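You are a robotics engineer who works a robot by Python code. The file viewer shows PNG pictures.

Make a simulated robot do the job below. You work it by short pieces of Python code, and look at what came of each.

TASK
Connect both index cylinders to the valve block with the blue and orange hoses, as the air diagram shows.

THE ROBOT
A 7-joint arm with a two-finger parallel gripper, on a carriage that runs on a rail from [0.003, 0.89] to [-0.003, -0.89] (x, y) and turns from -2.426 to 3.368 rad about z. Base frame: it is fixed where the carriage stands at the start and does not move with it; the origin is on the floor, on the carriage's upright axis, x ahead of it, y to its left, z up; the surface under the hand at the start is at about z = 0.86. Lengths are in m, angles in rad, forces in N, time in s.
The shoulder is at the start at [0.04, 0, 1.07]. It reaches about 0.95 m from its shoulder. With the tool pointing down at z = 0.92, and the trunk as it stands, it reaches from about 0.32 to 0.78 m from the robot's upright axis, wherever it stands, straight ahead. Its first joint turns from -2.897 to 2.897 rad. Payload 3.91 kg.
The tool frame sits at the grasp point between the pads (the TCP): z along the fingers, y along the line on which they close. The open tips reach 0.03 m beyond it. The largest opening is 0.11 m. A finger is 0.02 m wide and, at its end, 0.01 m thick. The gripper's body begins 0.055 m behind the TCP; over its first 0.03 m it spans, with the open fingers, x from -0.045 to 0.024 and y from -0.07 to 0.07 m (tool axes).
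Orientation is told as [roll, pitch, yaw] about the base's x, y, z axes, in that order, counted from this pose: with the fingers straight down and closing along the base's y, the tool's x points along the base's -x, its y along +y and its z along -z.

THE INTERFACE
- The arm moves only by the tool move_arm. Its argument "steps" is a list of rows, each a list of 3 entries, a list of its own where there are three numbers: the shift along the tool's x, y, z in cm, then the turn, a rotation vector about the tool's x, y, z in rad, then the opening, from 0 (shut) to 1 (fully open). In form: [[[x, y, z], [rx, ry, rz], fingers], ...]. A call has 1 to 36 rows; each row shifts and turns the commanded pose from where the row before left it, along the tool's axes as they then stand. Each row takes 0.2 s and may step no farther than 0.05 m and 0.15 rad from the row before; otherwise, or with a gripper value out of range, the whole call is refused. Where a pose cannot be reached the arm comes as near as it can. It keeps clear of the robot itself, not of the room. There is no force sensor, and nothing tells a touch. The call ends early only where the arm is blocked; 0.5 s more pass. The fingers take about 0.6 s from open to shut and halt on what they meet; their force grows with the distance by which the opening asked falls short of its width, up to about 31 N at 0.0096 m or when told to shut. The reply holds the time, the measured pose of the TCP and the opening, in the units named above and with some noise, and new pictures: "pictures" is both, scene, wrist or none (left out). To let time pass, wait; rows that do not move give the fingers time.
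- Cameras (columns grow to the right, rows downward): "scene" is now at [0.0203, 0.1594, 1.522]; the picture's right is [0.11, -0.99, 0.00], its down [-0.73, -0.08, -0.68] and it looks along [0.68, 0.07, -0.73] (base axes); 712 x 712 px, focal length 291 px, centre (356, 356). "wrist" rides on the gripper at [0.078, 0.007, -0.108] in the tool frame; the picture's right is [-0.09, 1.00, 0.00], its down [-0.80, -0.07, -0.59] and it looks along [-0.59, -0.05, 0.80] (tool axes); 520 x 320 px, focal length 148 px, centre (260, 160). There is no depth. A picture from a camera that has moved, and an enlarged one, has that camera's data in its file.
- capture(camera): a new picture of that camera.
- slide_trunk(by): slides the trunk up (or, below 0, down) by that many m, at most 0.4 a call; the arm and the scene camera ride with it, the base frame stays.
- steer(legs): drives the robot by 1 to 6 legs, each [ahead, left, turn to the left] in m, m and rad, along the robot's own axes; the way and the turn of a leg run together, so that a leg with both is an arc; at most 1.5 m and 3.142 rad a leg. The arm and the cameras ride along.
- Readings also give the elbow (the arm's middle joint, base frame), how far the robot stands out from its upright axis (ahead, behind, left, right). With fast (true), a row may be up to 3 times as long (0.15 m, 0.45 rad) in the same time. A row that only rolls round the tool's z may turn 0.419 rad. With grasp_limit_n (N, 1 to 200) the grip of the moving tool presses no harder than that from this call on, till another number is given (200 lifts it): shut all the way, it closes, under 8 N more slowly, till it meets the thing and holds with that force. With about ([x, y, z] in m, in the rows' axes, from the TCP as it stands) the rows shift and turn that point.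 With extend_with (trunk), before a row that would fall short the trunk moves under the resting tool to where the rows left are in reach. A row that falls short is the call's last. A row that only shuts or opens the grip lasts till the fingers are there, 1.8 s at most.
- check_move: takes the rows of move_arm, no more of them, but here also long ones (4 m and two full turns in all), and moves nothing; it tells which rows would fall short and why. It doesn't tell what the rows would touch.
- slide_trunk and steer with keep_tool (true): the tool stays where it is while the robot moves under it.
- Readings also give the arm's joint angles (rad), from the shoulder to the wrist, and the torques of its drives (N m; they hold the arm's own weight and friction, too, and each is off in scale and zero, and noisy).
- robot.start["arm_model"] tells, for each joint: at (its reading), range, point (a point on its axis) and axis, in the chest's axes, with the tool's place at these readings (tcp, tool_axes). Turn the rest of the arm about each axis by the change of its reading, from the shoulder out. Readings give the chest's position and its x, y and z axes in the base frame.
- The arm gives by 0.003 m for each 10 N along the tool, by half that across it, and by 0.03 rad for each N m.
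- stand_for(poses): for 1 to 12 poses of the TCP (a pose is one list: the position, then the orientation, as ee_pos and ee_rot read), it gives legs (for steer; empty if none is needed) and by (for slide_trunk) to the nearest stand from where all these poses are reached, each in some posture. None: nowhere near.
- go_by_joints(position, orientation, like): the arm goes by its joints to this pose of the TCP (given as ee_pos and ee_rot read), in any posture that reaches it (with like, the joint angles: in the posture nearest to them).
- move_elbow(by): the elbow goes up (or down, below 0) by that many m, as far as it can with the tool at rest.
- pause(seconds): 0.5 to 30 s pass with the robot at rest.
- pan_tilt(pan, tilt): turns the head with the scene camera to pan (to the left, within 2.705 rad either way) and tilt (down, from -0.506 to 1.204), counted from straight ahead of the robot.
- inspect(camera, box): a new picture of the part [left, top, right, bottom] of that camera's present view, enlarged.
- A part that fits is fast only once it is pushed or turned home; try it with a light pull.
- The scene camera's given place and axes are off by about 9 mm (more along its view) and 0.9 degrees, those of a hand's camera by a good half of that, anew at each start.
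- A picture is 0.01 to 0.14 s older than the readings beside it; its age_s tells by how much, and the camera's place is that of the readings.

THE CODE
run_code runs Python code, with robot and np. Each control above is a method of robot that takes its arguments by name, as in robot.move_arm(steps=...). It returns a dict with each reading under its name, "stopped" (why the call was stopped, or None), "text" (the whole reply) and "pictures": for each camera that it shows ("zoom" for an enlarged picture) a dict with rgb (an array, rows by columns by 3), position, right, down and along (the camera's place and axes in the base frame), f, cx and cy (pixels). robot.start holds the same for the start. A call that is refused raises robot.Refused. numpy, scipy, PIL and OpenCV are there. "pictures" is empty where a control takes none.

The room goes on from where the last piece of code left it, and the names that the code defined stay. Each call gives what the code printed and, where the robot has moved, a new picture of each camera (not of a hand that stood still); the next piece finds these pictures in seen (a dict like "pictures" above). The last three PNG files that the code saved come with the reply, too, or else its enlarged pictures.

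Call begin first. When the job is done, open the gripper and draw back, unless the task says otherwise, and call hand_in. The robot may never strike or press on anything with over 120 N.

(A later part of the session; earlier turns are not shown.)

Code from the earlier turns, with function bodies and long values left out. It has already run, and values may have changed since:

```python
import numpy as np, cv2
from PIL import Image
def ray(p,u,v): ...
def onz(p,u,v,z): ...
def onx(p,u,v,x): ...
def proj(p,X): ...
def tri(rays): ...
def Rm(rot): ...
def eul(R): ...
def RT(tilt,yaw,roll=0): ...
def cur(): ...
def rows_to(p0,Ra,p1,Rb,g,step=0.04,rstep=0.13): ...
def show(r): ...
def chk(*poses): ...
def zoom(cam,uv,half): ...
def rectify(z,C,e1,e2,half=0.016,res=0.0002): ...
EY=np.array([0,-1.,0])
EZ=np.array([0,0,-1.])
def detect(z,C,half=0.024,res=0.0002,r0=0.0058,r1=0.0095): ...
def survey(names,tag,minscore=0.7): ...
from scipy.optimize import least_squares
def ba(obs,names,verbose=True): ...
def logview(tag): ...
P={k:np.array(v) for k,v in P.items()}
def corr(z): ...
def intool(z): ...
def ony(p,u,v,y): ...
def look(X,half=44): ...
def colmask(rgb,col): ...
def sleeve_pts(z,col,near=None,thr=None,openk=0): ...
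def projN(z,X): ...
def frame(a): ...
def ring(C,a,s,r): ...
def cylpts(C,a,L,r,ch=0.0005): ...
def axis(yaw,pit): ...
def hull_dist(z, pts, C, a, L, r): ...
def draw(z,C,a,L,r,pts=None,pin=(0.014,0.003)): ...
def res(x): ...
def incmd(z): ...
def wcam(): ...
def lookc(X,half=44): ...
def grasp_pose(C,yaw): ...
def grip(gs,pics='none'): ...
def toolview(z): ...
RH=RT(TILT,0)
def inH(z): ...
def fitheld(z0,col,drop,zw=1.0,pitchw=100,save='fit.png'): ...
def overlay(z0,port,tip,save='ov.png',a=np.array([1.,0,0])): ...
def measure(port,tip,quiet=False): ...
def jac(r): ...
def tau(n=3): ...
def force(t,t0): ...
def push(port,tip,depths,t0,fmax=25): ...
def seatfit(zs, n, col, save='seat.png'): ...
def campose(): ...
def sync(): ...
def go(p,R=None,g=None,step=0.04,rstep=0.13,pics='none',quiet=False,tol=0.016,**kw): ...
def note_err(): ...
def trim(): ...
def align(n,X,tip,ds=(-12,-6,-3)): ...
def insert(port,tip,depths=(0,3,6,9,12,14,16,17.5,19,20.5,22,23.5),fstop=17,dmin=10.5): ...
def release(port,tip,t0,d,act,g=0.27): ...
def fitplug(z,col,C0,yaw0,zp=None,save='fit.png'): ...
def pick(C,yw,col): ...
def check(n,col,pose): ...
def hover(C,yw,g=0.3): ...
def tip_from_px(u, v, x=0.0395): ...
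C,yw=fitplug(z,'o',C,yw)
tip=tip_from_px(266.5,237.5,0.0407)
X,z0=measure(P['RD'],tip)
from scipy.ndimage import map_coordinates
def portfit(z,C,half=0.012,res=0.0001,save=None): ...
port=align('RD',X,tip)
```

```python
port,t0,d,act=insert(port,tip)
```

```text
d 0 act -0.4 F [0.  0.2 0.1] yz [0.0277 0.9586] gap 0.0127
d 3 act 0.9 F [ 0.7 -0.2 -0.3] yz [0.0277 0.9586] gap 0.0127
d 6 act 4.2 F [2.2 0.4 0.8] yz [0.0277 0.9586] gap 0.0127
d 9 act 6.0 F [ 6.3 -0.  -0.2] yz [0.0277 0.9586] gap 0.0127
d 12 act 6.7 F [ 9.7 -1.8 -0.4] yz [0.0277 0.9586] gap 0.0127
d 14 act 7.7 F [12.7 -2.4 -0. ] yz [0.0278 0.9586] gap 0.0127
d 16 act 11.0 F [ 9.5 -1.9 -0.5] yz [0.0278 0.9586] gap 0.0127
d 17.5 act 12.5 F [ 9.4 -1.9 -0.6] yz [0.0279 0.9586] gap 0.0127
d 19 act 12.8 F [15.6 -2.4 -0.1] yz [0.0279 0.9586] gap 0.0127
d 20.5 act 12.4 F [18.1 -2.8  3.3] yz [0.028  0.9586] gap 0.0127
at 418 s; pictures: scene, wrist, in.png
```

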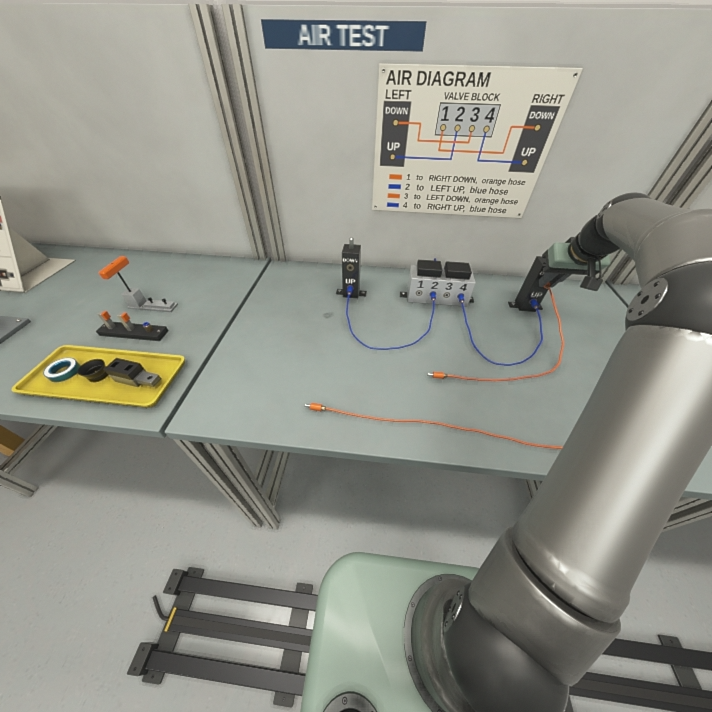

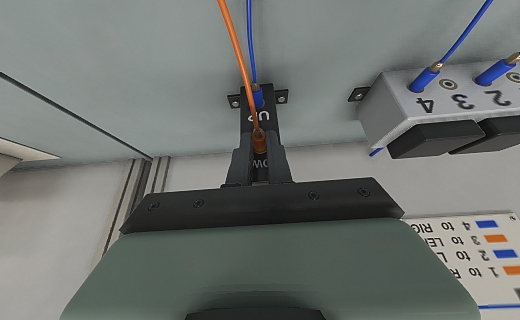

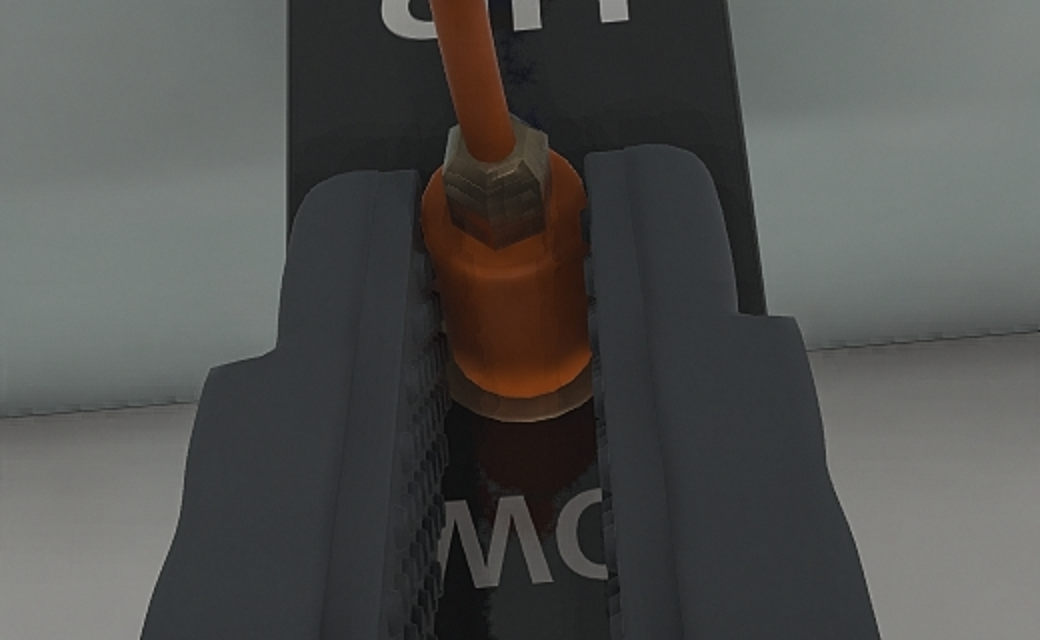

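```python
release(port,tip,t0,d,act)
P['RD'][1:]=port[1:]
go([0.64,0.06,1.06],RT(20,-20),quiet=True)
check('RD','o',([0.65,0.08,1.06],RT(12,-50)))
sc=robot.capture(camera='scene')['pictures']['scene']
go([0.52,0.22,1.05],RT(8,10),g=0.6)
C=onz(sc,438,375,0.868)+[0.015,0,0];yw=np.radians(90)
go(C+[0,-0.01,0.11],RT(12,90),g=0.5);note_err()
z=lookc(C,60);C,yw=fitplug(z,'o',C,yw)
```

```text
d 21.5 F [21.7 -1.6  1.4] ee-cmd [-8.4 -0.6  1.1] cam-cmd [-8.1 -0.1  2.3] gap 0.0127
d 16.94241487466417 F [ 8.  -2.2 -1. ] ee-cmd [-4.2 -0.6  0.6] cam-cmd [-4.8 -0.5 -0.6] gap 0.0127
gap 0.0301 None
pos [0.6486 0.0788 1.0578] rot [ -0.1 -12.3 -50.1] gap 0.0993 q [ 0.25  0.59 -0.06  0.96 -0.09  1.41  0.58] err [-1.4 -1.2 -2.2] [-0.32 -0.12 -0.1 ]
ring [0.7373 0.0278 0.9583] 9.8 43
RD front offset mm [0.6  3.23 5.13] yaw,pitch [12.  17.1]
pos [0.52   0.2193 1.0496] rot [-0.3 -8.1 10.4] gap 0.0664 q [ 0.29  0.15  0.17  1.63  0.01  1.23 -0.31] err [ 0.  -0.7 -0.4] [-0.27 -0.13  0.33]
pos [0.4626 0.2896 0.9763] rot [ -0.1 -11.8  90.1] gap 0.0553 q [ 0.35  0.12  0.29  1.89  0.19  1.16 -1.71] err [-0.9 -1.9 -1.7] [-0.2  -0.11  0.1 ]
plug [0.4664 0.3023 0.8678] yaw 90.88 scale 0.982 medres 0.21 cam-cmd [-1.2 -2.1 -1.2]
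at 434 s; pictures: scene, wrist, gap.png, seat.png, fit.png
```

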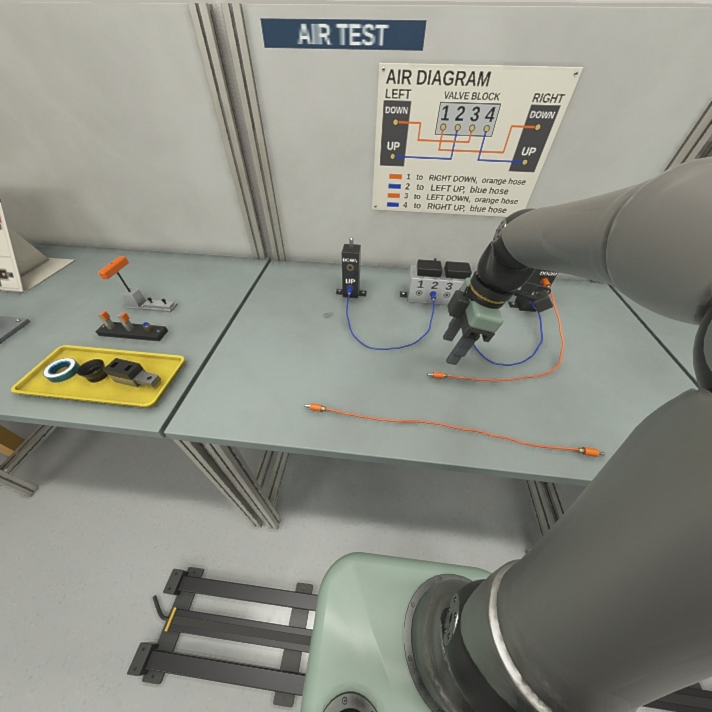

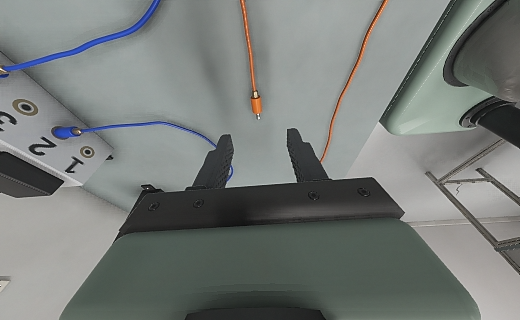

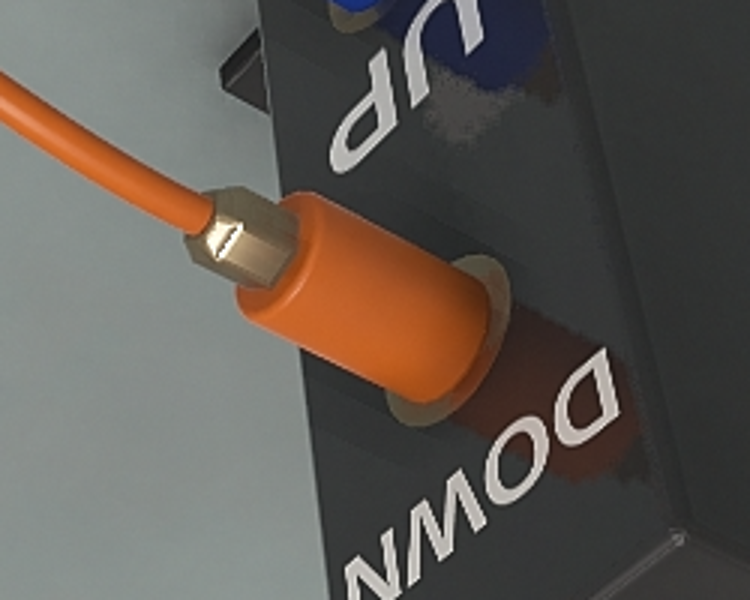

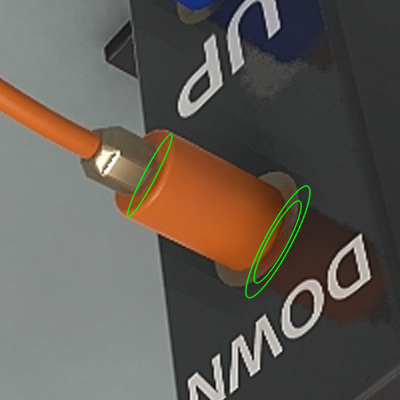

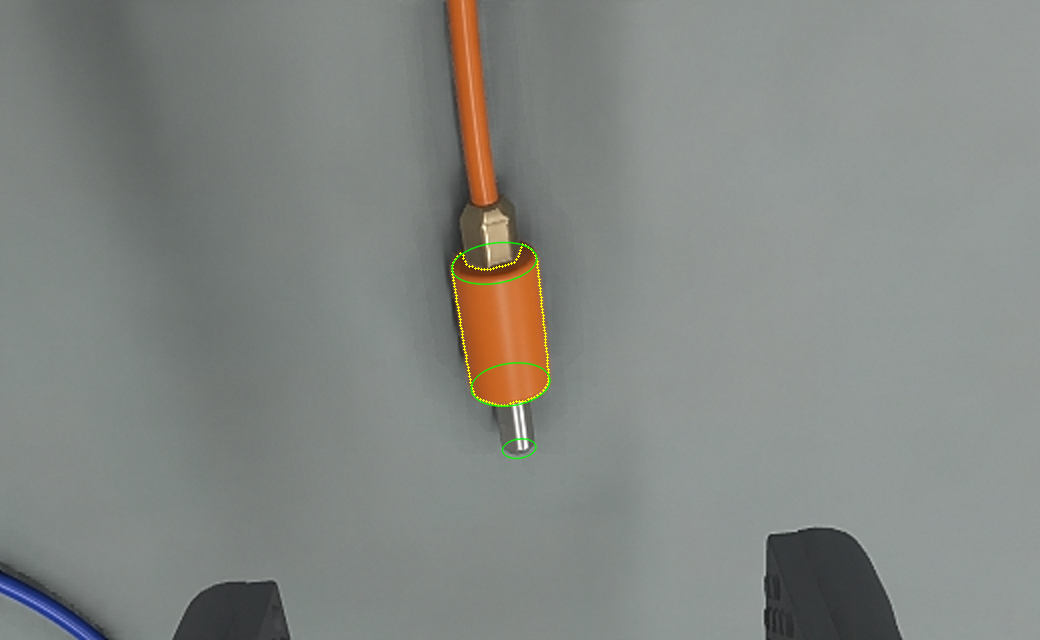

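```python
hover(C,yw)
tip=pick(C,yw,'o')
```

```text
pos [0.4657 0.286  0.9382] rot [  0.  -29.9  90.6] gap 0.0333 q [ 0.53  0.22  0.35  1.95  0.48  1.14 -2.01] err [-1.  -0.3  0.4] [-0.15 -0.   -0.24]
trim [-1.1 -1.5 -0.8] [-0.22 -0.06 -0.15] from [[-1.0, -2.2, -1.4], [-1.2, -0.7, -0.3]]
plug [0.4659 0.2995 0.8678] yaw 90.5 scale 0.978 medres 0.47 cam-cmd [ 0.1 -0.4  1.5]
touch -2 [-0.6 -0.4 -2.9] 0.8914507944535862
plug [0.4663 0.2988 0.8677] yaw 90.67 scale 0.97 medres 0.58 cam-cmd [-0.4 -0.1 -1.5]
 along 15.3 lat -0.4 dyaw 0.2
gap 0.0126 None
pos [0.4656 0.2828 0.9318] rot [  0.  -30.3  90.5] gap 0.0126 q [ 0.54  0.23  0.35  1.96  0.49  1.13 -2.02] err [-0.5 -0.7 -0.7] [0.25 0.   0.02]
held [ 29.31  -1.33 -31.95] yaw,pitch [0.22 0.02] tip [ 53.01  -1.24 -31.95]
at 450 s; pictures: scene, wrist, fit.png, held.png
```

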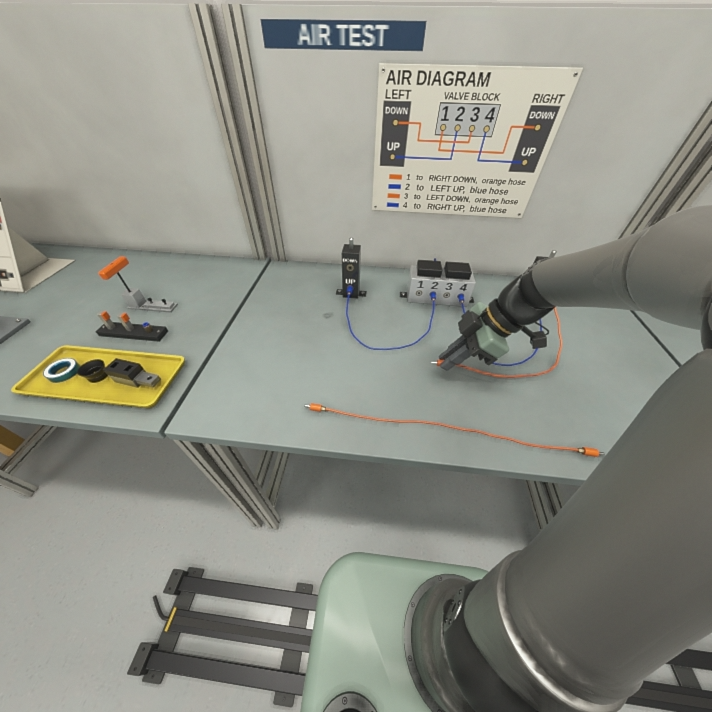

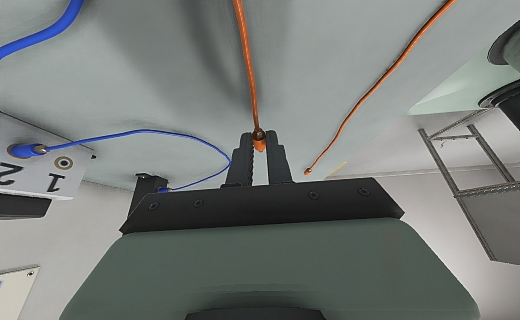

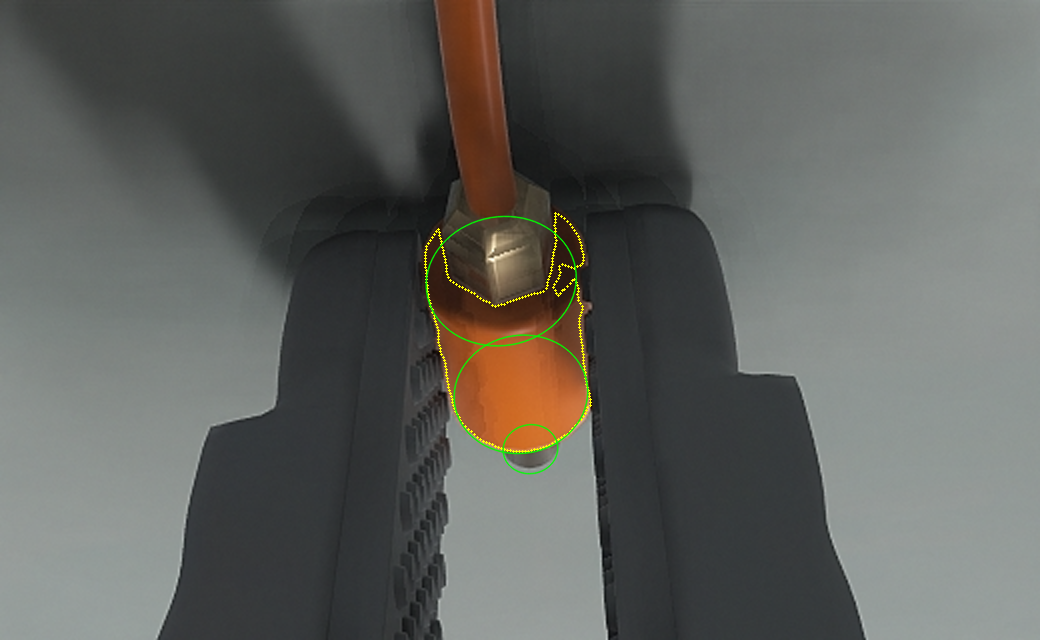

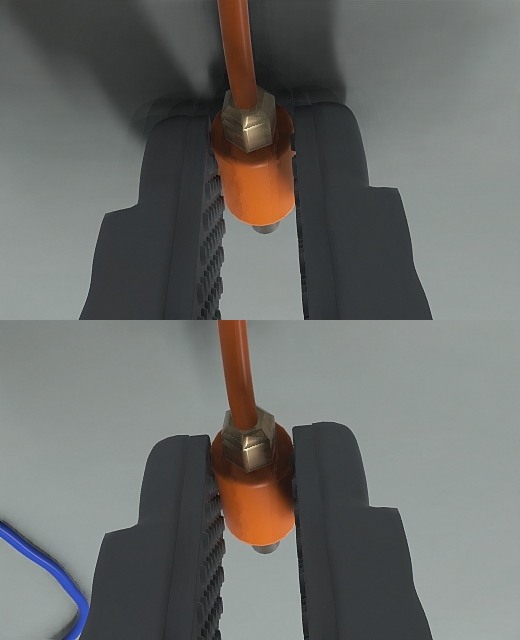

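```python
tip=tip_from_px(265,234,0.040);print(tip)
P['1']=np.array([0.7373,0.334,0.8958])
go([0.53,0.31,0.96],RT(30,50),step=0.02,rstep=0.1)
go([0.62,0.334,0.955],RH,step=0.02,rstep=0.1)
go(P['1']-tip+[-0.035,0,0.008],RH,step=0.015)
X,z0=measure(P['1'],tip)
```

```text
[ 0.04   -0.0006 -0.0257]
pos [0.5285 0.3096 0.9597] rot [  0.1 -29.9  50.1] gap 0.0126 q [ 0.39  0.16  0.31  1.95  0.54  0.8  -1.3 ] err [-1.5 -0.4 -0.3] [-0.08  0.13  0.16]
pos [0.6195 0.335  0.9544] rot [  0.1 -30.    0.2] gap 0.0126 q [-0.13  0.29 -0.02  1.79 -0.09  0.54  0.17] err [-0.5  1.  -0.6] [0.05 0.03 0.26]
pos [0.6625 0.3352 0.9291] rot [  0.1 -30.    0.2] gap 0.0126 q [-0.12  0.42 -0.02  1.66 -0.08  0.53  0.15] err [ 0.2  0.6 -0.4] [ 0.1  -0.02  0.23]
port-tip mm [35.    0.04 -8.8 ] port [0.7373 0.334  0.895 ] r 9.41 167 cam-cmd [-0.1 -1.  -0.5]
at 456 s; pictures: scene, wrist, port.png, ov.png
```

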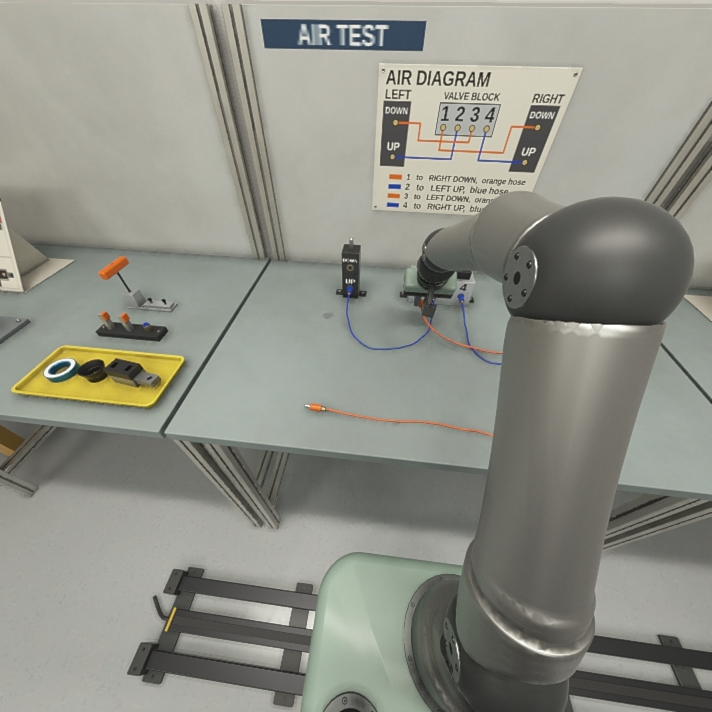

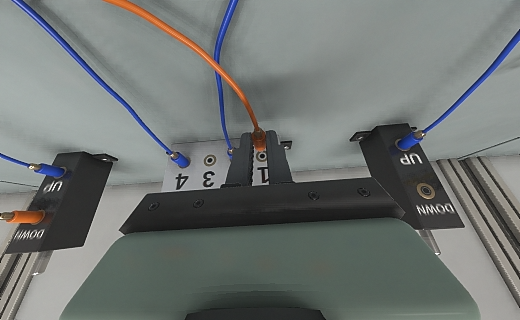

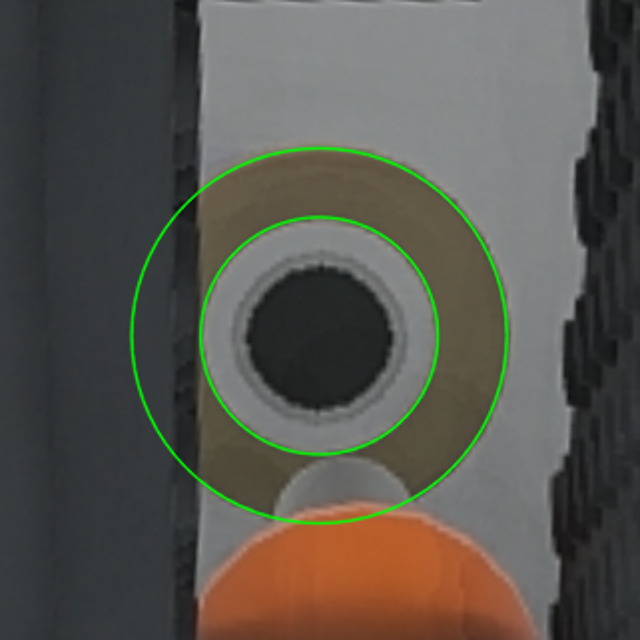

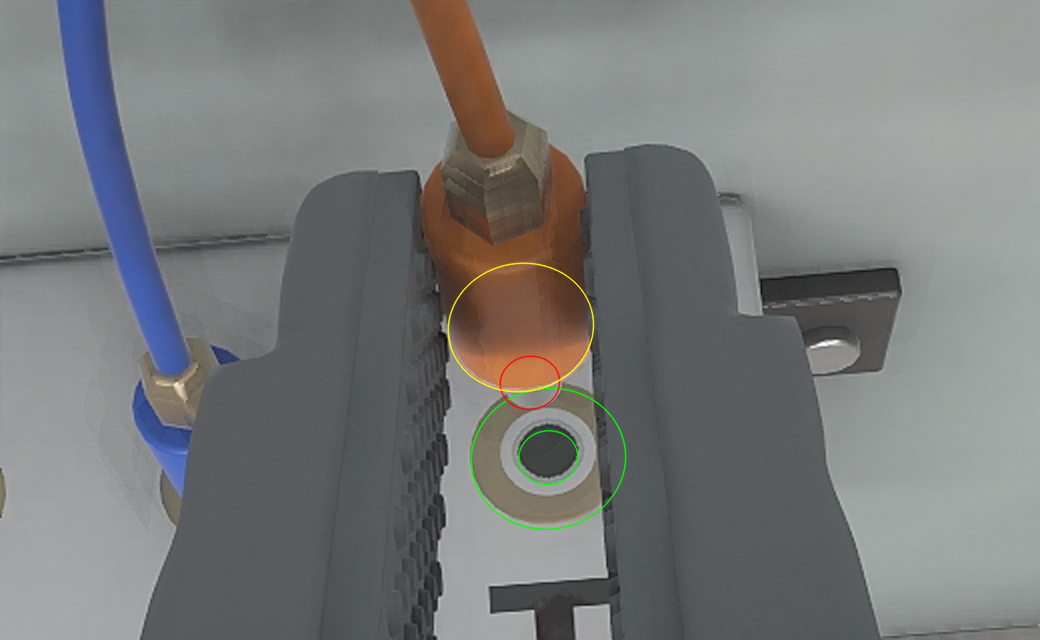

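```python
port=align('1',X,tip)
port,t0,d,act=insert(port,tip)
```

```text
port-tip mm [12.   -1.22  0.36] port [0.7373 0.3328 0.8954] r 9.36 162 cam-cmd [-1.2 -0.2  0.3]
port-tip mm [ 6.    0.19 -0.65] port [0.7373 0.333  0.8947] r 9.41 116 cam-cmd [-2.1 -0.2  1.2]
port-tip mm [ 3.   -0.08 -0.59] port [0.7373 0.3329 0.8944] r 9.43 107 cam-cmd [-2.1  1.1  0.6]
d 0 act -1.5 F [-0.6 -0.1  0.5] yz [0.3329 0.8946] gap 0.0126
d 3 act 0.7 F [ 0.9 -2.5 -1.2] yz [0.3329 0.8946] gap 0.0126
d 6 act 2.4 F [ 3.4 -0.6 -2.8] yz [0.3329 0.8946] gap 0.0126
d 9 act 6.1 F [ 4.6 -0.6 -2.5] yz [0.3329 0.8948] gap 0.0126
d 12 act 6.8 F [ 8.  -1.6  0. ] yz [0.3329 0.8949] gap 0.0126
d 14 act 8.6 F [10.6  0.   0.4] yz [0.3329 0.8949] gap 0.0126
d 16 act 11.8 F [8.7 0.1 1.3] yz [0.3329 0.8949] gap 0.0126
d 17.5 act 12.2 F [9.2 0.  0.8] yz [0.3329 0.8949] gap 0.0126
d 19 act 12.2 F [14.2 -1.1  0.6] yz [0.3329 0.8949] gap 0.0126
d 20.5 act 12.6 F [17.1 -1.1  0.8] yz [0.3329 0.8949] gap 0.0126
at 481 s; pictures: scene, wrist, port.png, ov.png, in.png
```

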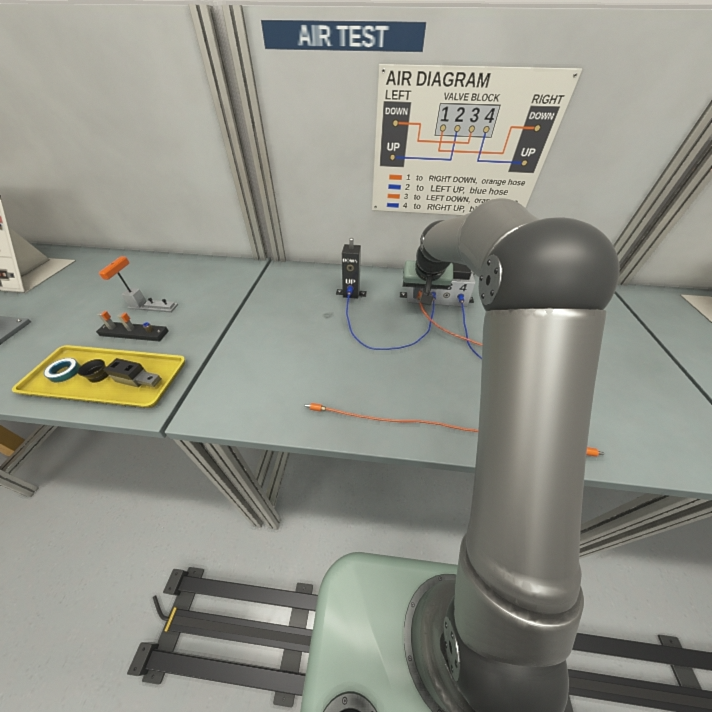

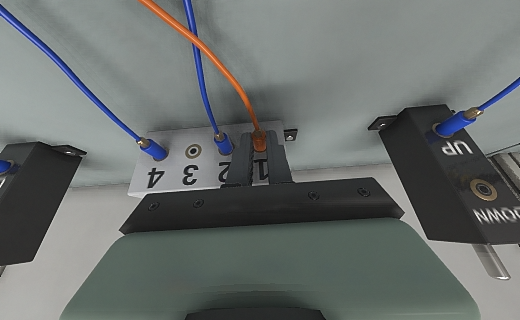

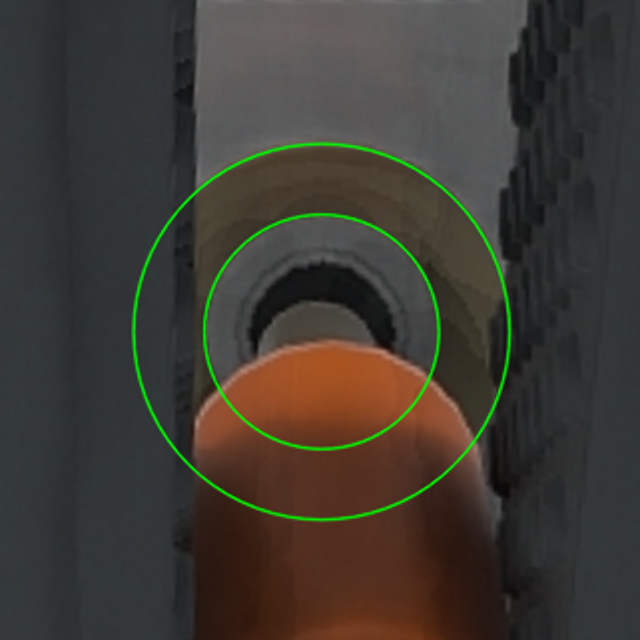

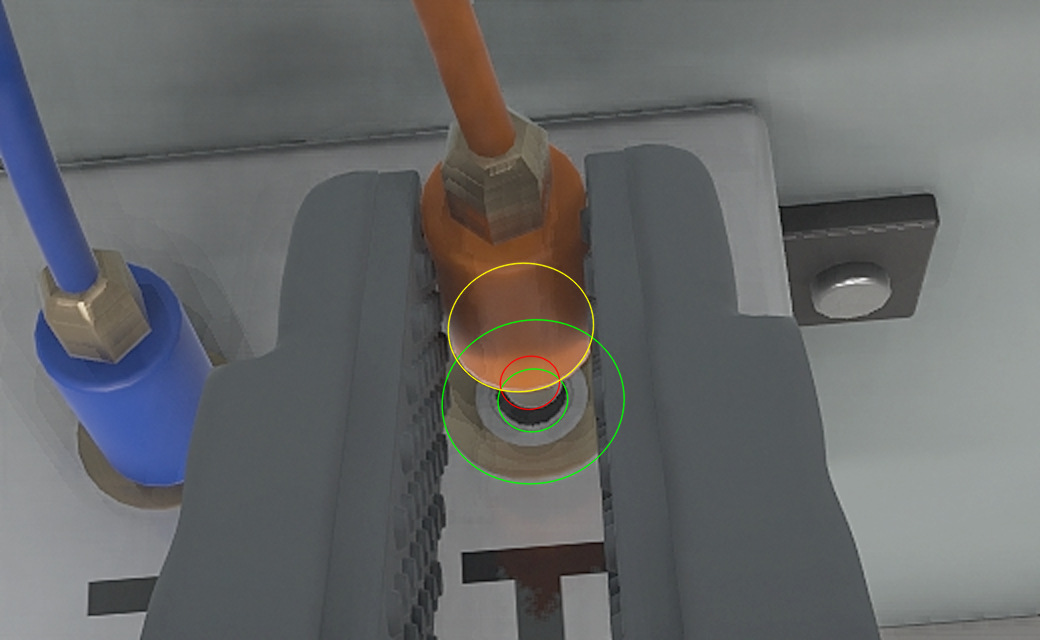

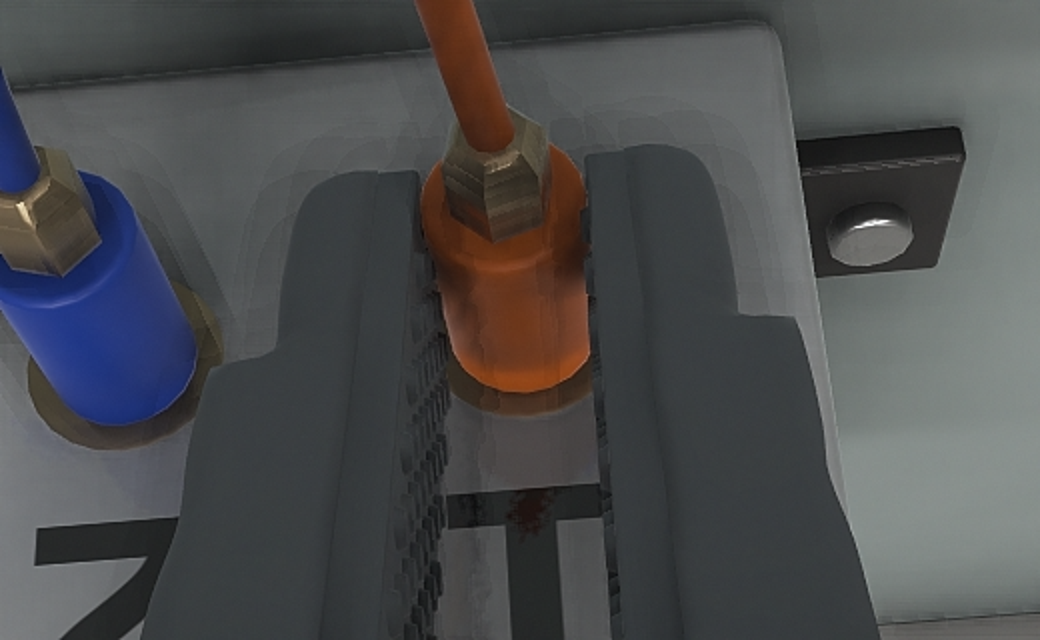

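```python
release(port,tip,t0,d+0.5,act,g=0.21)
P['1'][1:]=port[1:]
check('1','o',([0.67,0.385,1.03],RT(5,-45)))
sc=robot.capture(camera='scene')['pictures']['scene']
C=onz(sc,316,407,0.868)+[0.012,0,0];yw=np.radians(80);print(C)
go([0.50,0.46,1.05],RT(8,30),g=0.6)
p,R=grasp_pose(C,yw)
chk((C+[0,-0.01,0.11],RT(12,80)),(p,R))
go(C+[0,-0.01,0.11],RT(12,80),g=0.5);note_err()
z=lookc(C,60);C,yw=fitplug(z,'o',C,yw)
```

```text
d 22.0 F [19.9 -1.1  0.6] ee-cmd [-9.5  1.   1.3] cam-cmd [-8.5  0.8  2.6] gap 0.0126
d 17.056621600468592 F [ 6.8 -2.1  1.1] ee-cmd [-4.9  0.9  0.9] cam-cmd [-4.9 -0.4  0.5] gap 0.0126
gap 0.0224 None
pos [0.668  0.3867 1.0263] rot [ -0.1  -5.2 -44.5] gap 0.099 q [-0.27  0.67 -0.16  0.9   0.03  1.52  0.92] err [-2.   1.7 -3.7] [-0.23 -0.07  0.47]
ring [0.7373 0.3333 0.8959] 9.27 54
1 front offset mm [ 3.81 -2.33 -3.98] yaw,pitch [2.1 3. ]
[0.3501 0.5552 0.868 ]
pos [0.4979 0.4595 1.0508] rot [ 0.1 -8.3 30.5] gap 0.0656 q [-0.27  0.17  0.11  1.6   0.    1.23 -0.16] err [-2.1 -0.5  0.8] [ 0.25 -0.21  0.5 ]
every row is in reach
pos [0.3482 0.5449 0.9778] rot [ -0.1 -11.9  80.3] gap 0.0549 q [-0.37 -0.01  0.27  2.03  0.18  0.98 -0.85] err [-1.9 -0.3 -0.2] [-0.09 -0.04  0.32]
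plug [0.3542 0.5498 0.8678] yaw 85.83 scale 0.976 medres 0.21 cam-cmd [-1.9 -0.5  0. ]
at 495 s; pictures: scene, wrist, gap.png, seat.png, fit.png
```

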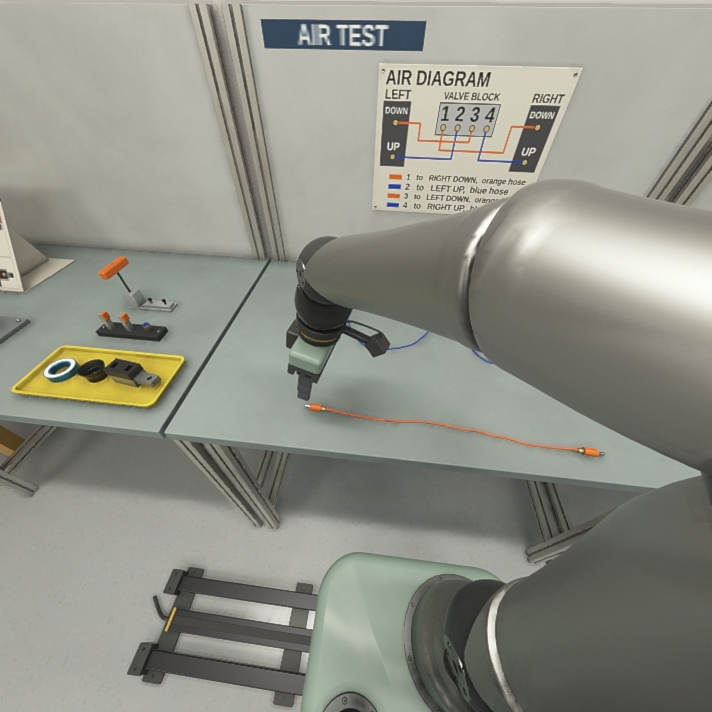

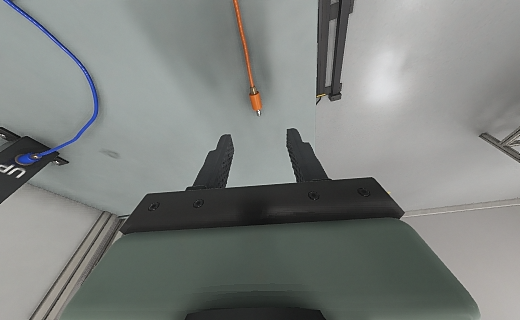

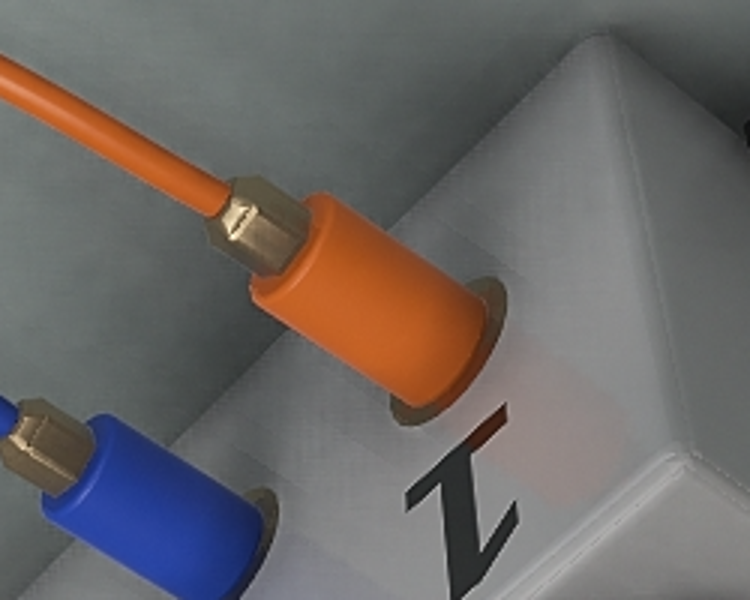

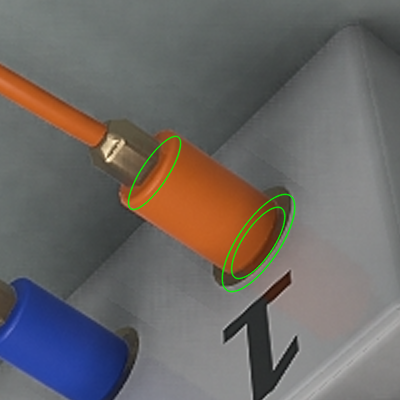

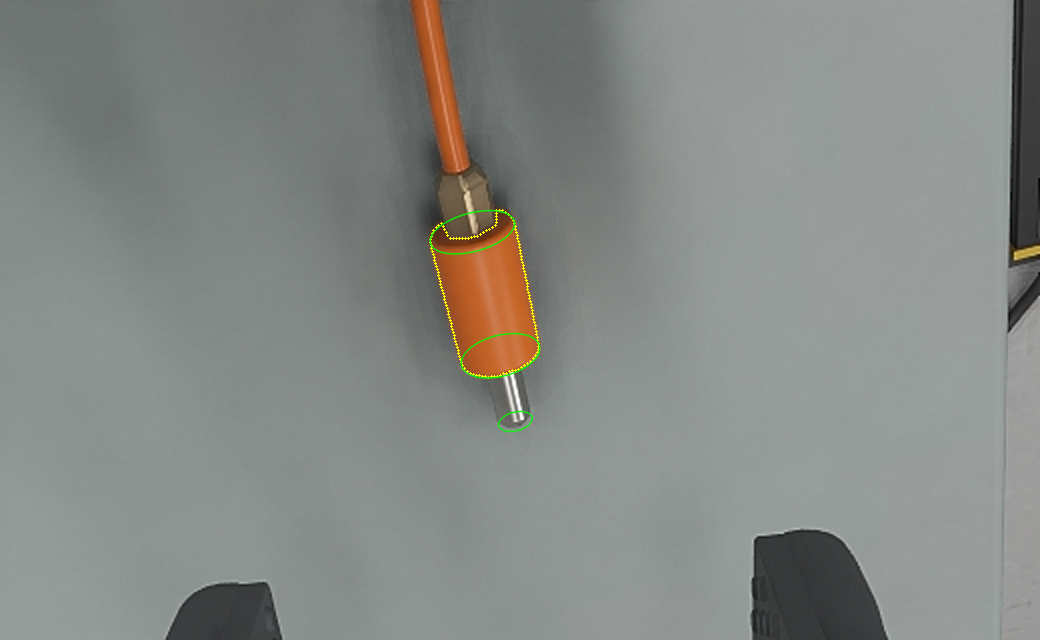

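```python
hover(C,yw)
tip=pick(C,yw,'o')
```

```text
pos [0.3502 0.533  0.9387] rot [  0.2 -29.9  86.1] gap 0.033 q [-0.3  -0.03  0.16  2.24  0.67  0.77 -1.5 ] err [-2.8 -0.8  0.9] [-0.08  0.2   0.4 ]
trim [-2.4 -1.   0.4] [-0.13  0.09  0.33] from [[-2.2, -0.4, -0.1], [-2.7, -1.6, 1.0]]
plug [0.3514 0.55   0.8678] yaw 86.14 scale 0.979 medres 0.53 cam-cmd [ 0.9 -0.4  0.3]
touch -2 [-0.  -1.  -4.5] 0.8918008862052228
plug [0.3518 0.5502 0.868 ] yaw 85.92 scale 0.965 medres 0.64 cam-cmd [ 0.1 -1.  -1.7]
 along 16.2 lat -0.4 dyaw -0.2
gap 0.0127 None
pos [0.3484 0.5338 0.9308] rot [ -0.3 -29.9  86.3] gap 0.0127 q [-0.3  -0.02  0.17  2.26  0.69  0.75 -1.52] err [-1.9 -0.3 -2. ] [-0.11 -0.29  0.03]
held [ 16.16  -0.45 -24.91] yaw,pitch [-0.79 -0.02] tip [ 39.86  -0.78 -24.92]
at 512 s; pictures: scene, wrist, fit.png, held.png
```

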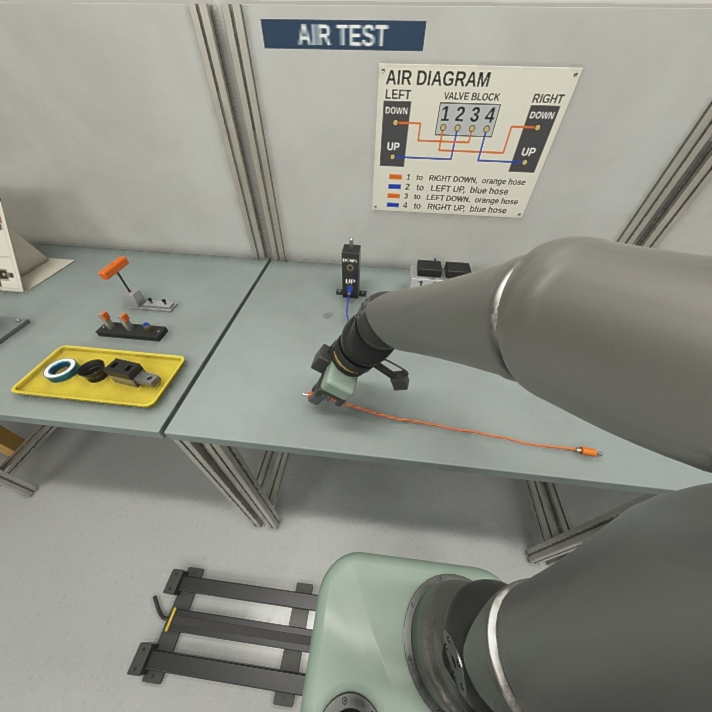

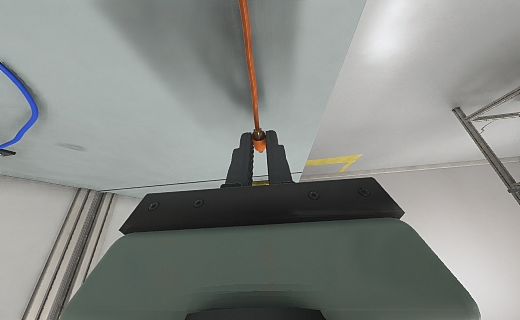

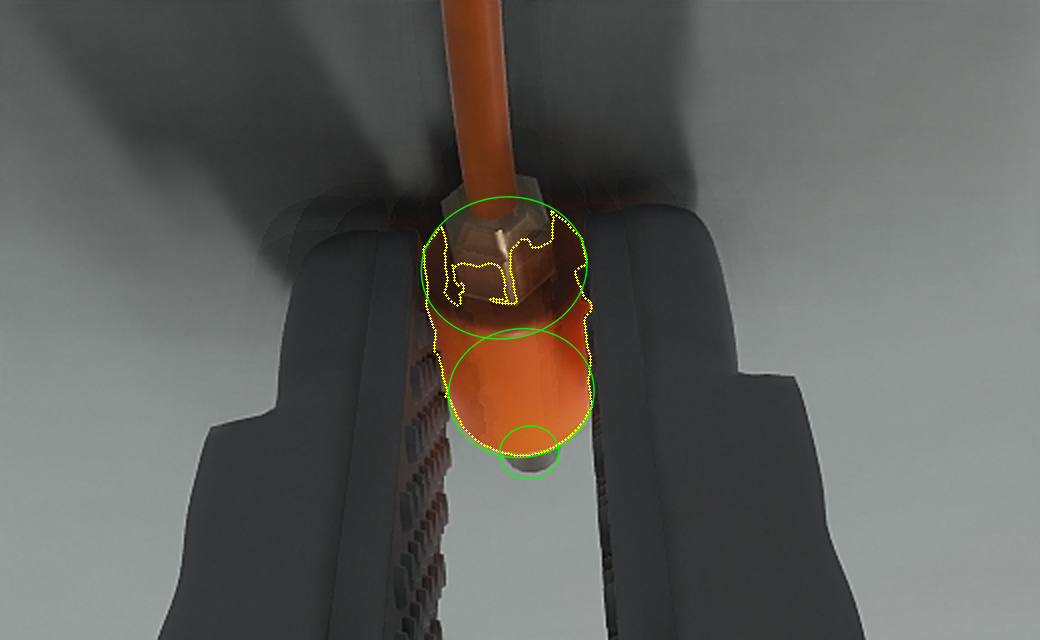

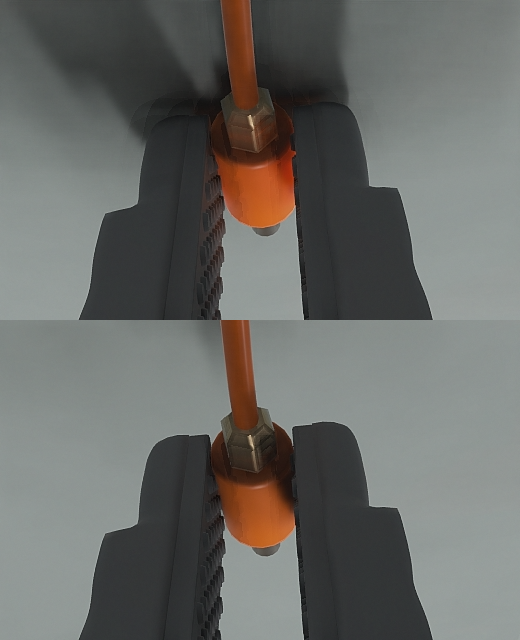

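```python
tip=tip_from_px(266.5,236,0.0405);print(tip)
P['LD']=np.array([0.7385,0.5265,0.9582])
go([0.48,0.60,0.95],RT(30,60),step=0.02,rstep=0.1)
go([0.58,0.66,0.98],RT(30,40),step=0.02,rstep=0.1)
go([0.645,0.57,1.0],RH,step=0.02,rstep=0.1)
go(P['LD']-tip+[-0.035,0,0.008],RH,step=0.02)
X,z0=measure(P['LD'],tip)
```

```text
[ 0.0405 -0.0003 -0.0255]
pos [0.481  0.5996 0.9492] rot [ -0.4 -30.2  60.2] gap 0.0127 q [-0.43  0.24  0.12  1.88  0.39  0.59 -0.79] err [ 1.  -0.4 -0.8] [-0.   -0.4   0.02]
pos [0.5787 0.6597 0.9785] rot [  0.1 -30.   39.6] gap 0.0127 q [-0.66  0.47 -0.08  1.45  0.14  0.71 -0.18] err [-1.3 -0.3 -1.5] [ 0.05  0.09 -0.29]
pos [0.6458 0.5709 0.9992] rot [  0.2 -30.2  -0.1] gap 0.0127 q [-0.81  0.55 -0.45  1.31  0.    0.85  0.47] err [ 0.8  0.9 -0.8] [ 0.2  -0.19  0.06]
pos [0.6629 0.5269 0.9918] rot [  0.2 -30.2   0.1] gap 0.0127 q [-0.72  0.54 -0.43  1.35  0.03  0.8   0.38] err [-0.1  0.1  0.1] [ 0.2  -0.19  0.17]
port-tip mm [35.    1.29 -9.17] port [0.7385 0.5278 0.957 ] r 9.81 139 cam-cmd [-1.1 -0.6 -0.8]
at 519 s; pictures: scene, wrist, port.png, ov.png
```

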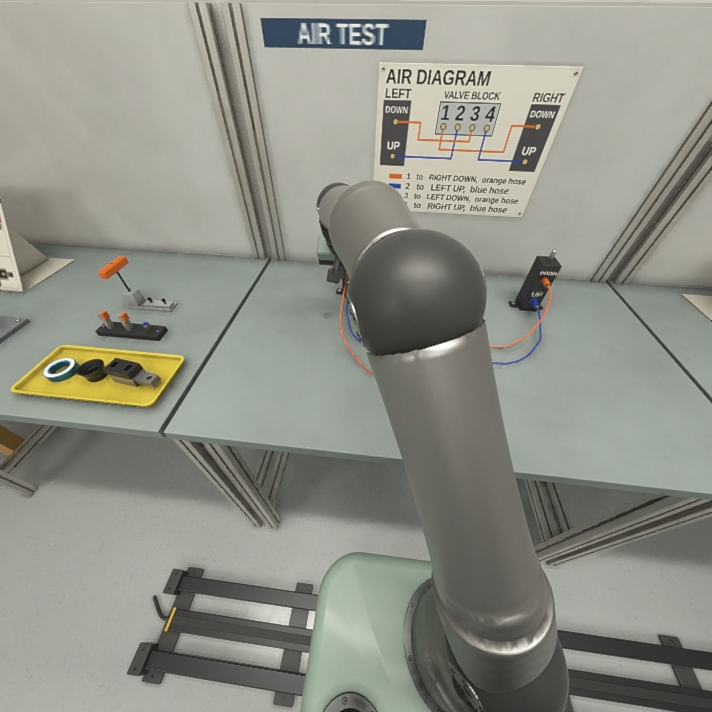

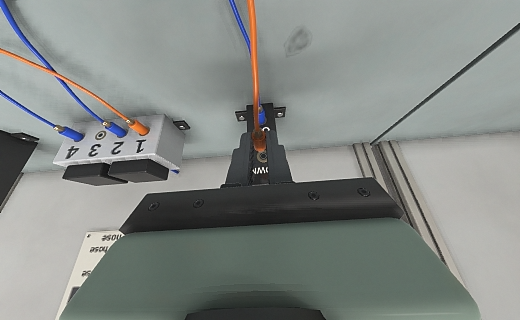

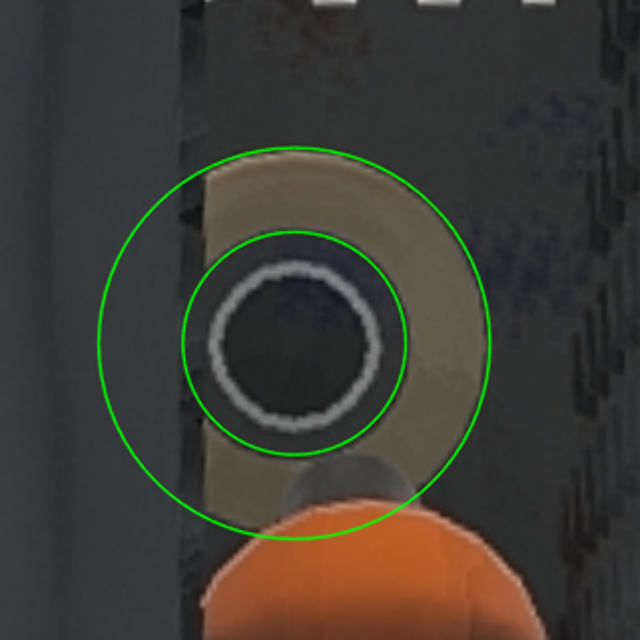

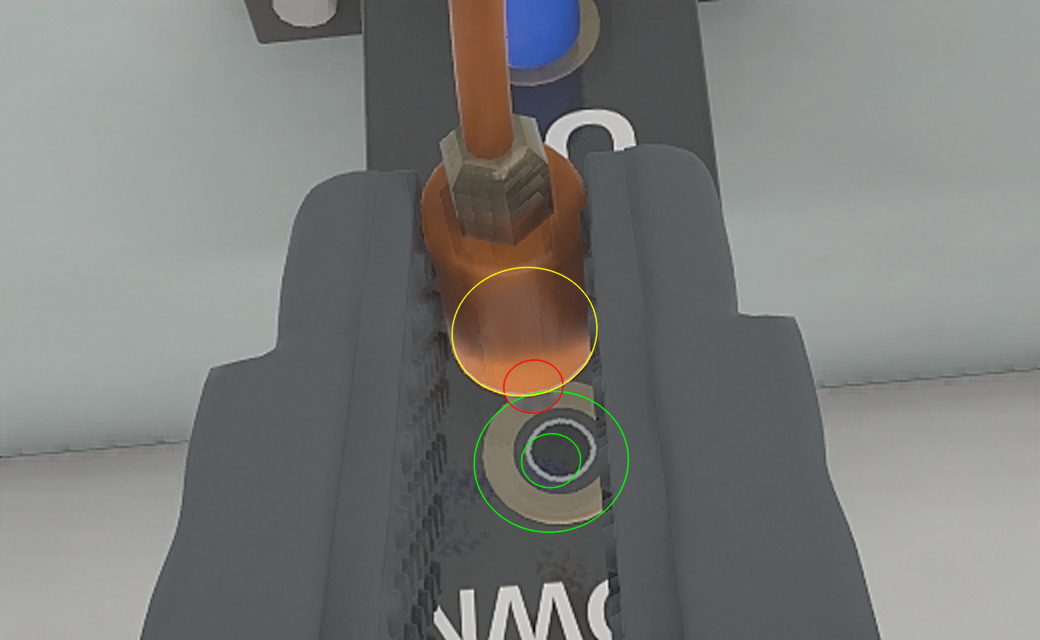

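```python
port=align('LD',X,tip)
port,t0,d,act=insert(port,tip)
```

```text
port-tip mm [12.   -0.9   0.86] port [0.7385 0.5269 0.9579] r 9.83 145 cam-cmd [ 0.  -0.1 -1.2]
port-tip mm [6.   0.16 0.18] port [0.7385 0.5271 0.9581] r 9.88 111 cam-cmd [-0.6 -0.6 -1.7]
port-tip mm [ 3.   -0.15  0.28] port [0.7385 0.5268 0.9583] r 9.86 111 cam-cmd [-1.1  1.  -1.6]
d 0 act 0.0 F [-0.1 -0.1  0.3] yz [0.5269 0.9582] gap 0.0127
d 3 act 1.2 F [ 2.   2.  -1.6] yz [0.5269 0.9582] gap 0.0127
d 6 act 3.1 F [ 3.9  0.8 -1.7] yz [0.5269 0.9582] gap 0.0127
d 9 act 6.2 F [ 5.8  0.8 -0.2] yz [0.5269 0.9582] gap 0.0127
d 12 act 7.8 F [10.7  1.6 -1.6] yz [0.5269 0.9582] gap 0.0127
d 14 act 10.5 F [ 9.6  1.4 -0.8] yz [0.5269 0.9582] gap 0.0127
d 16 act 12.3 F [ 9.5  0.8 -0.2] yz [0.5269 0.9582] gap 0.0127
d 17.5 act 12.0 F [11.8  1.2 -0.8] yz [0.5269 0.9582] gap 0.0127
d 19 act 12.7 F [17.4  2.6 -0.4] yz [0.5269 0.9582] gap 0.0127
at 542 s; pictures: scene, wrist, port.png, ov.png, in.png
```

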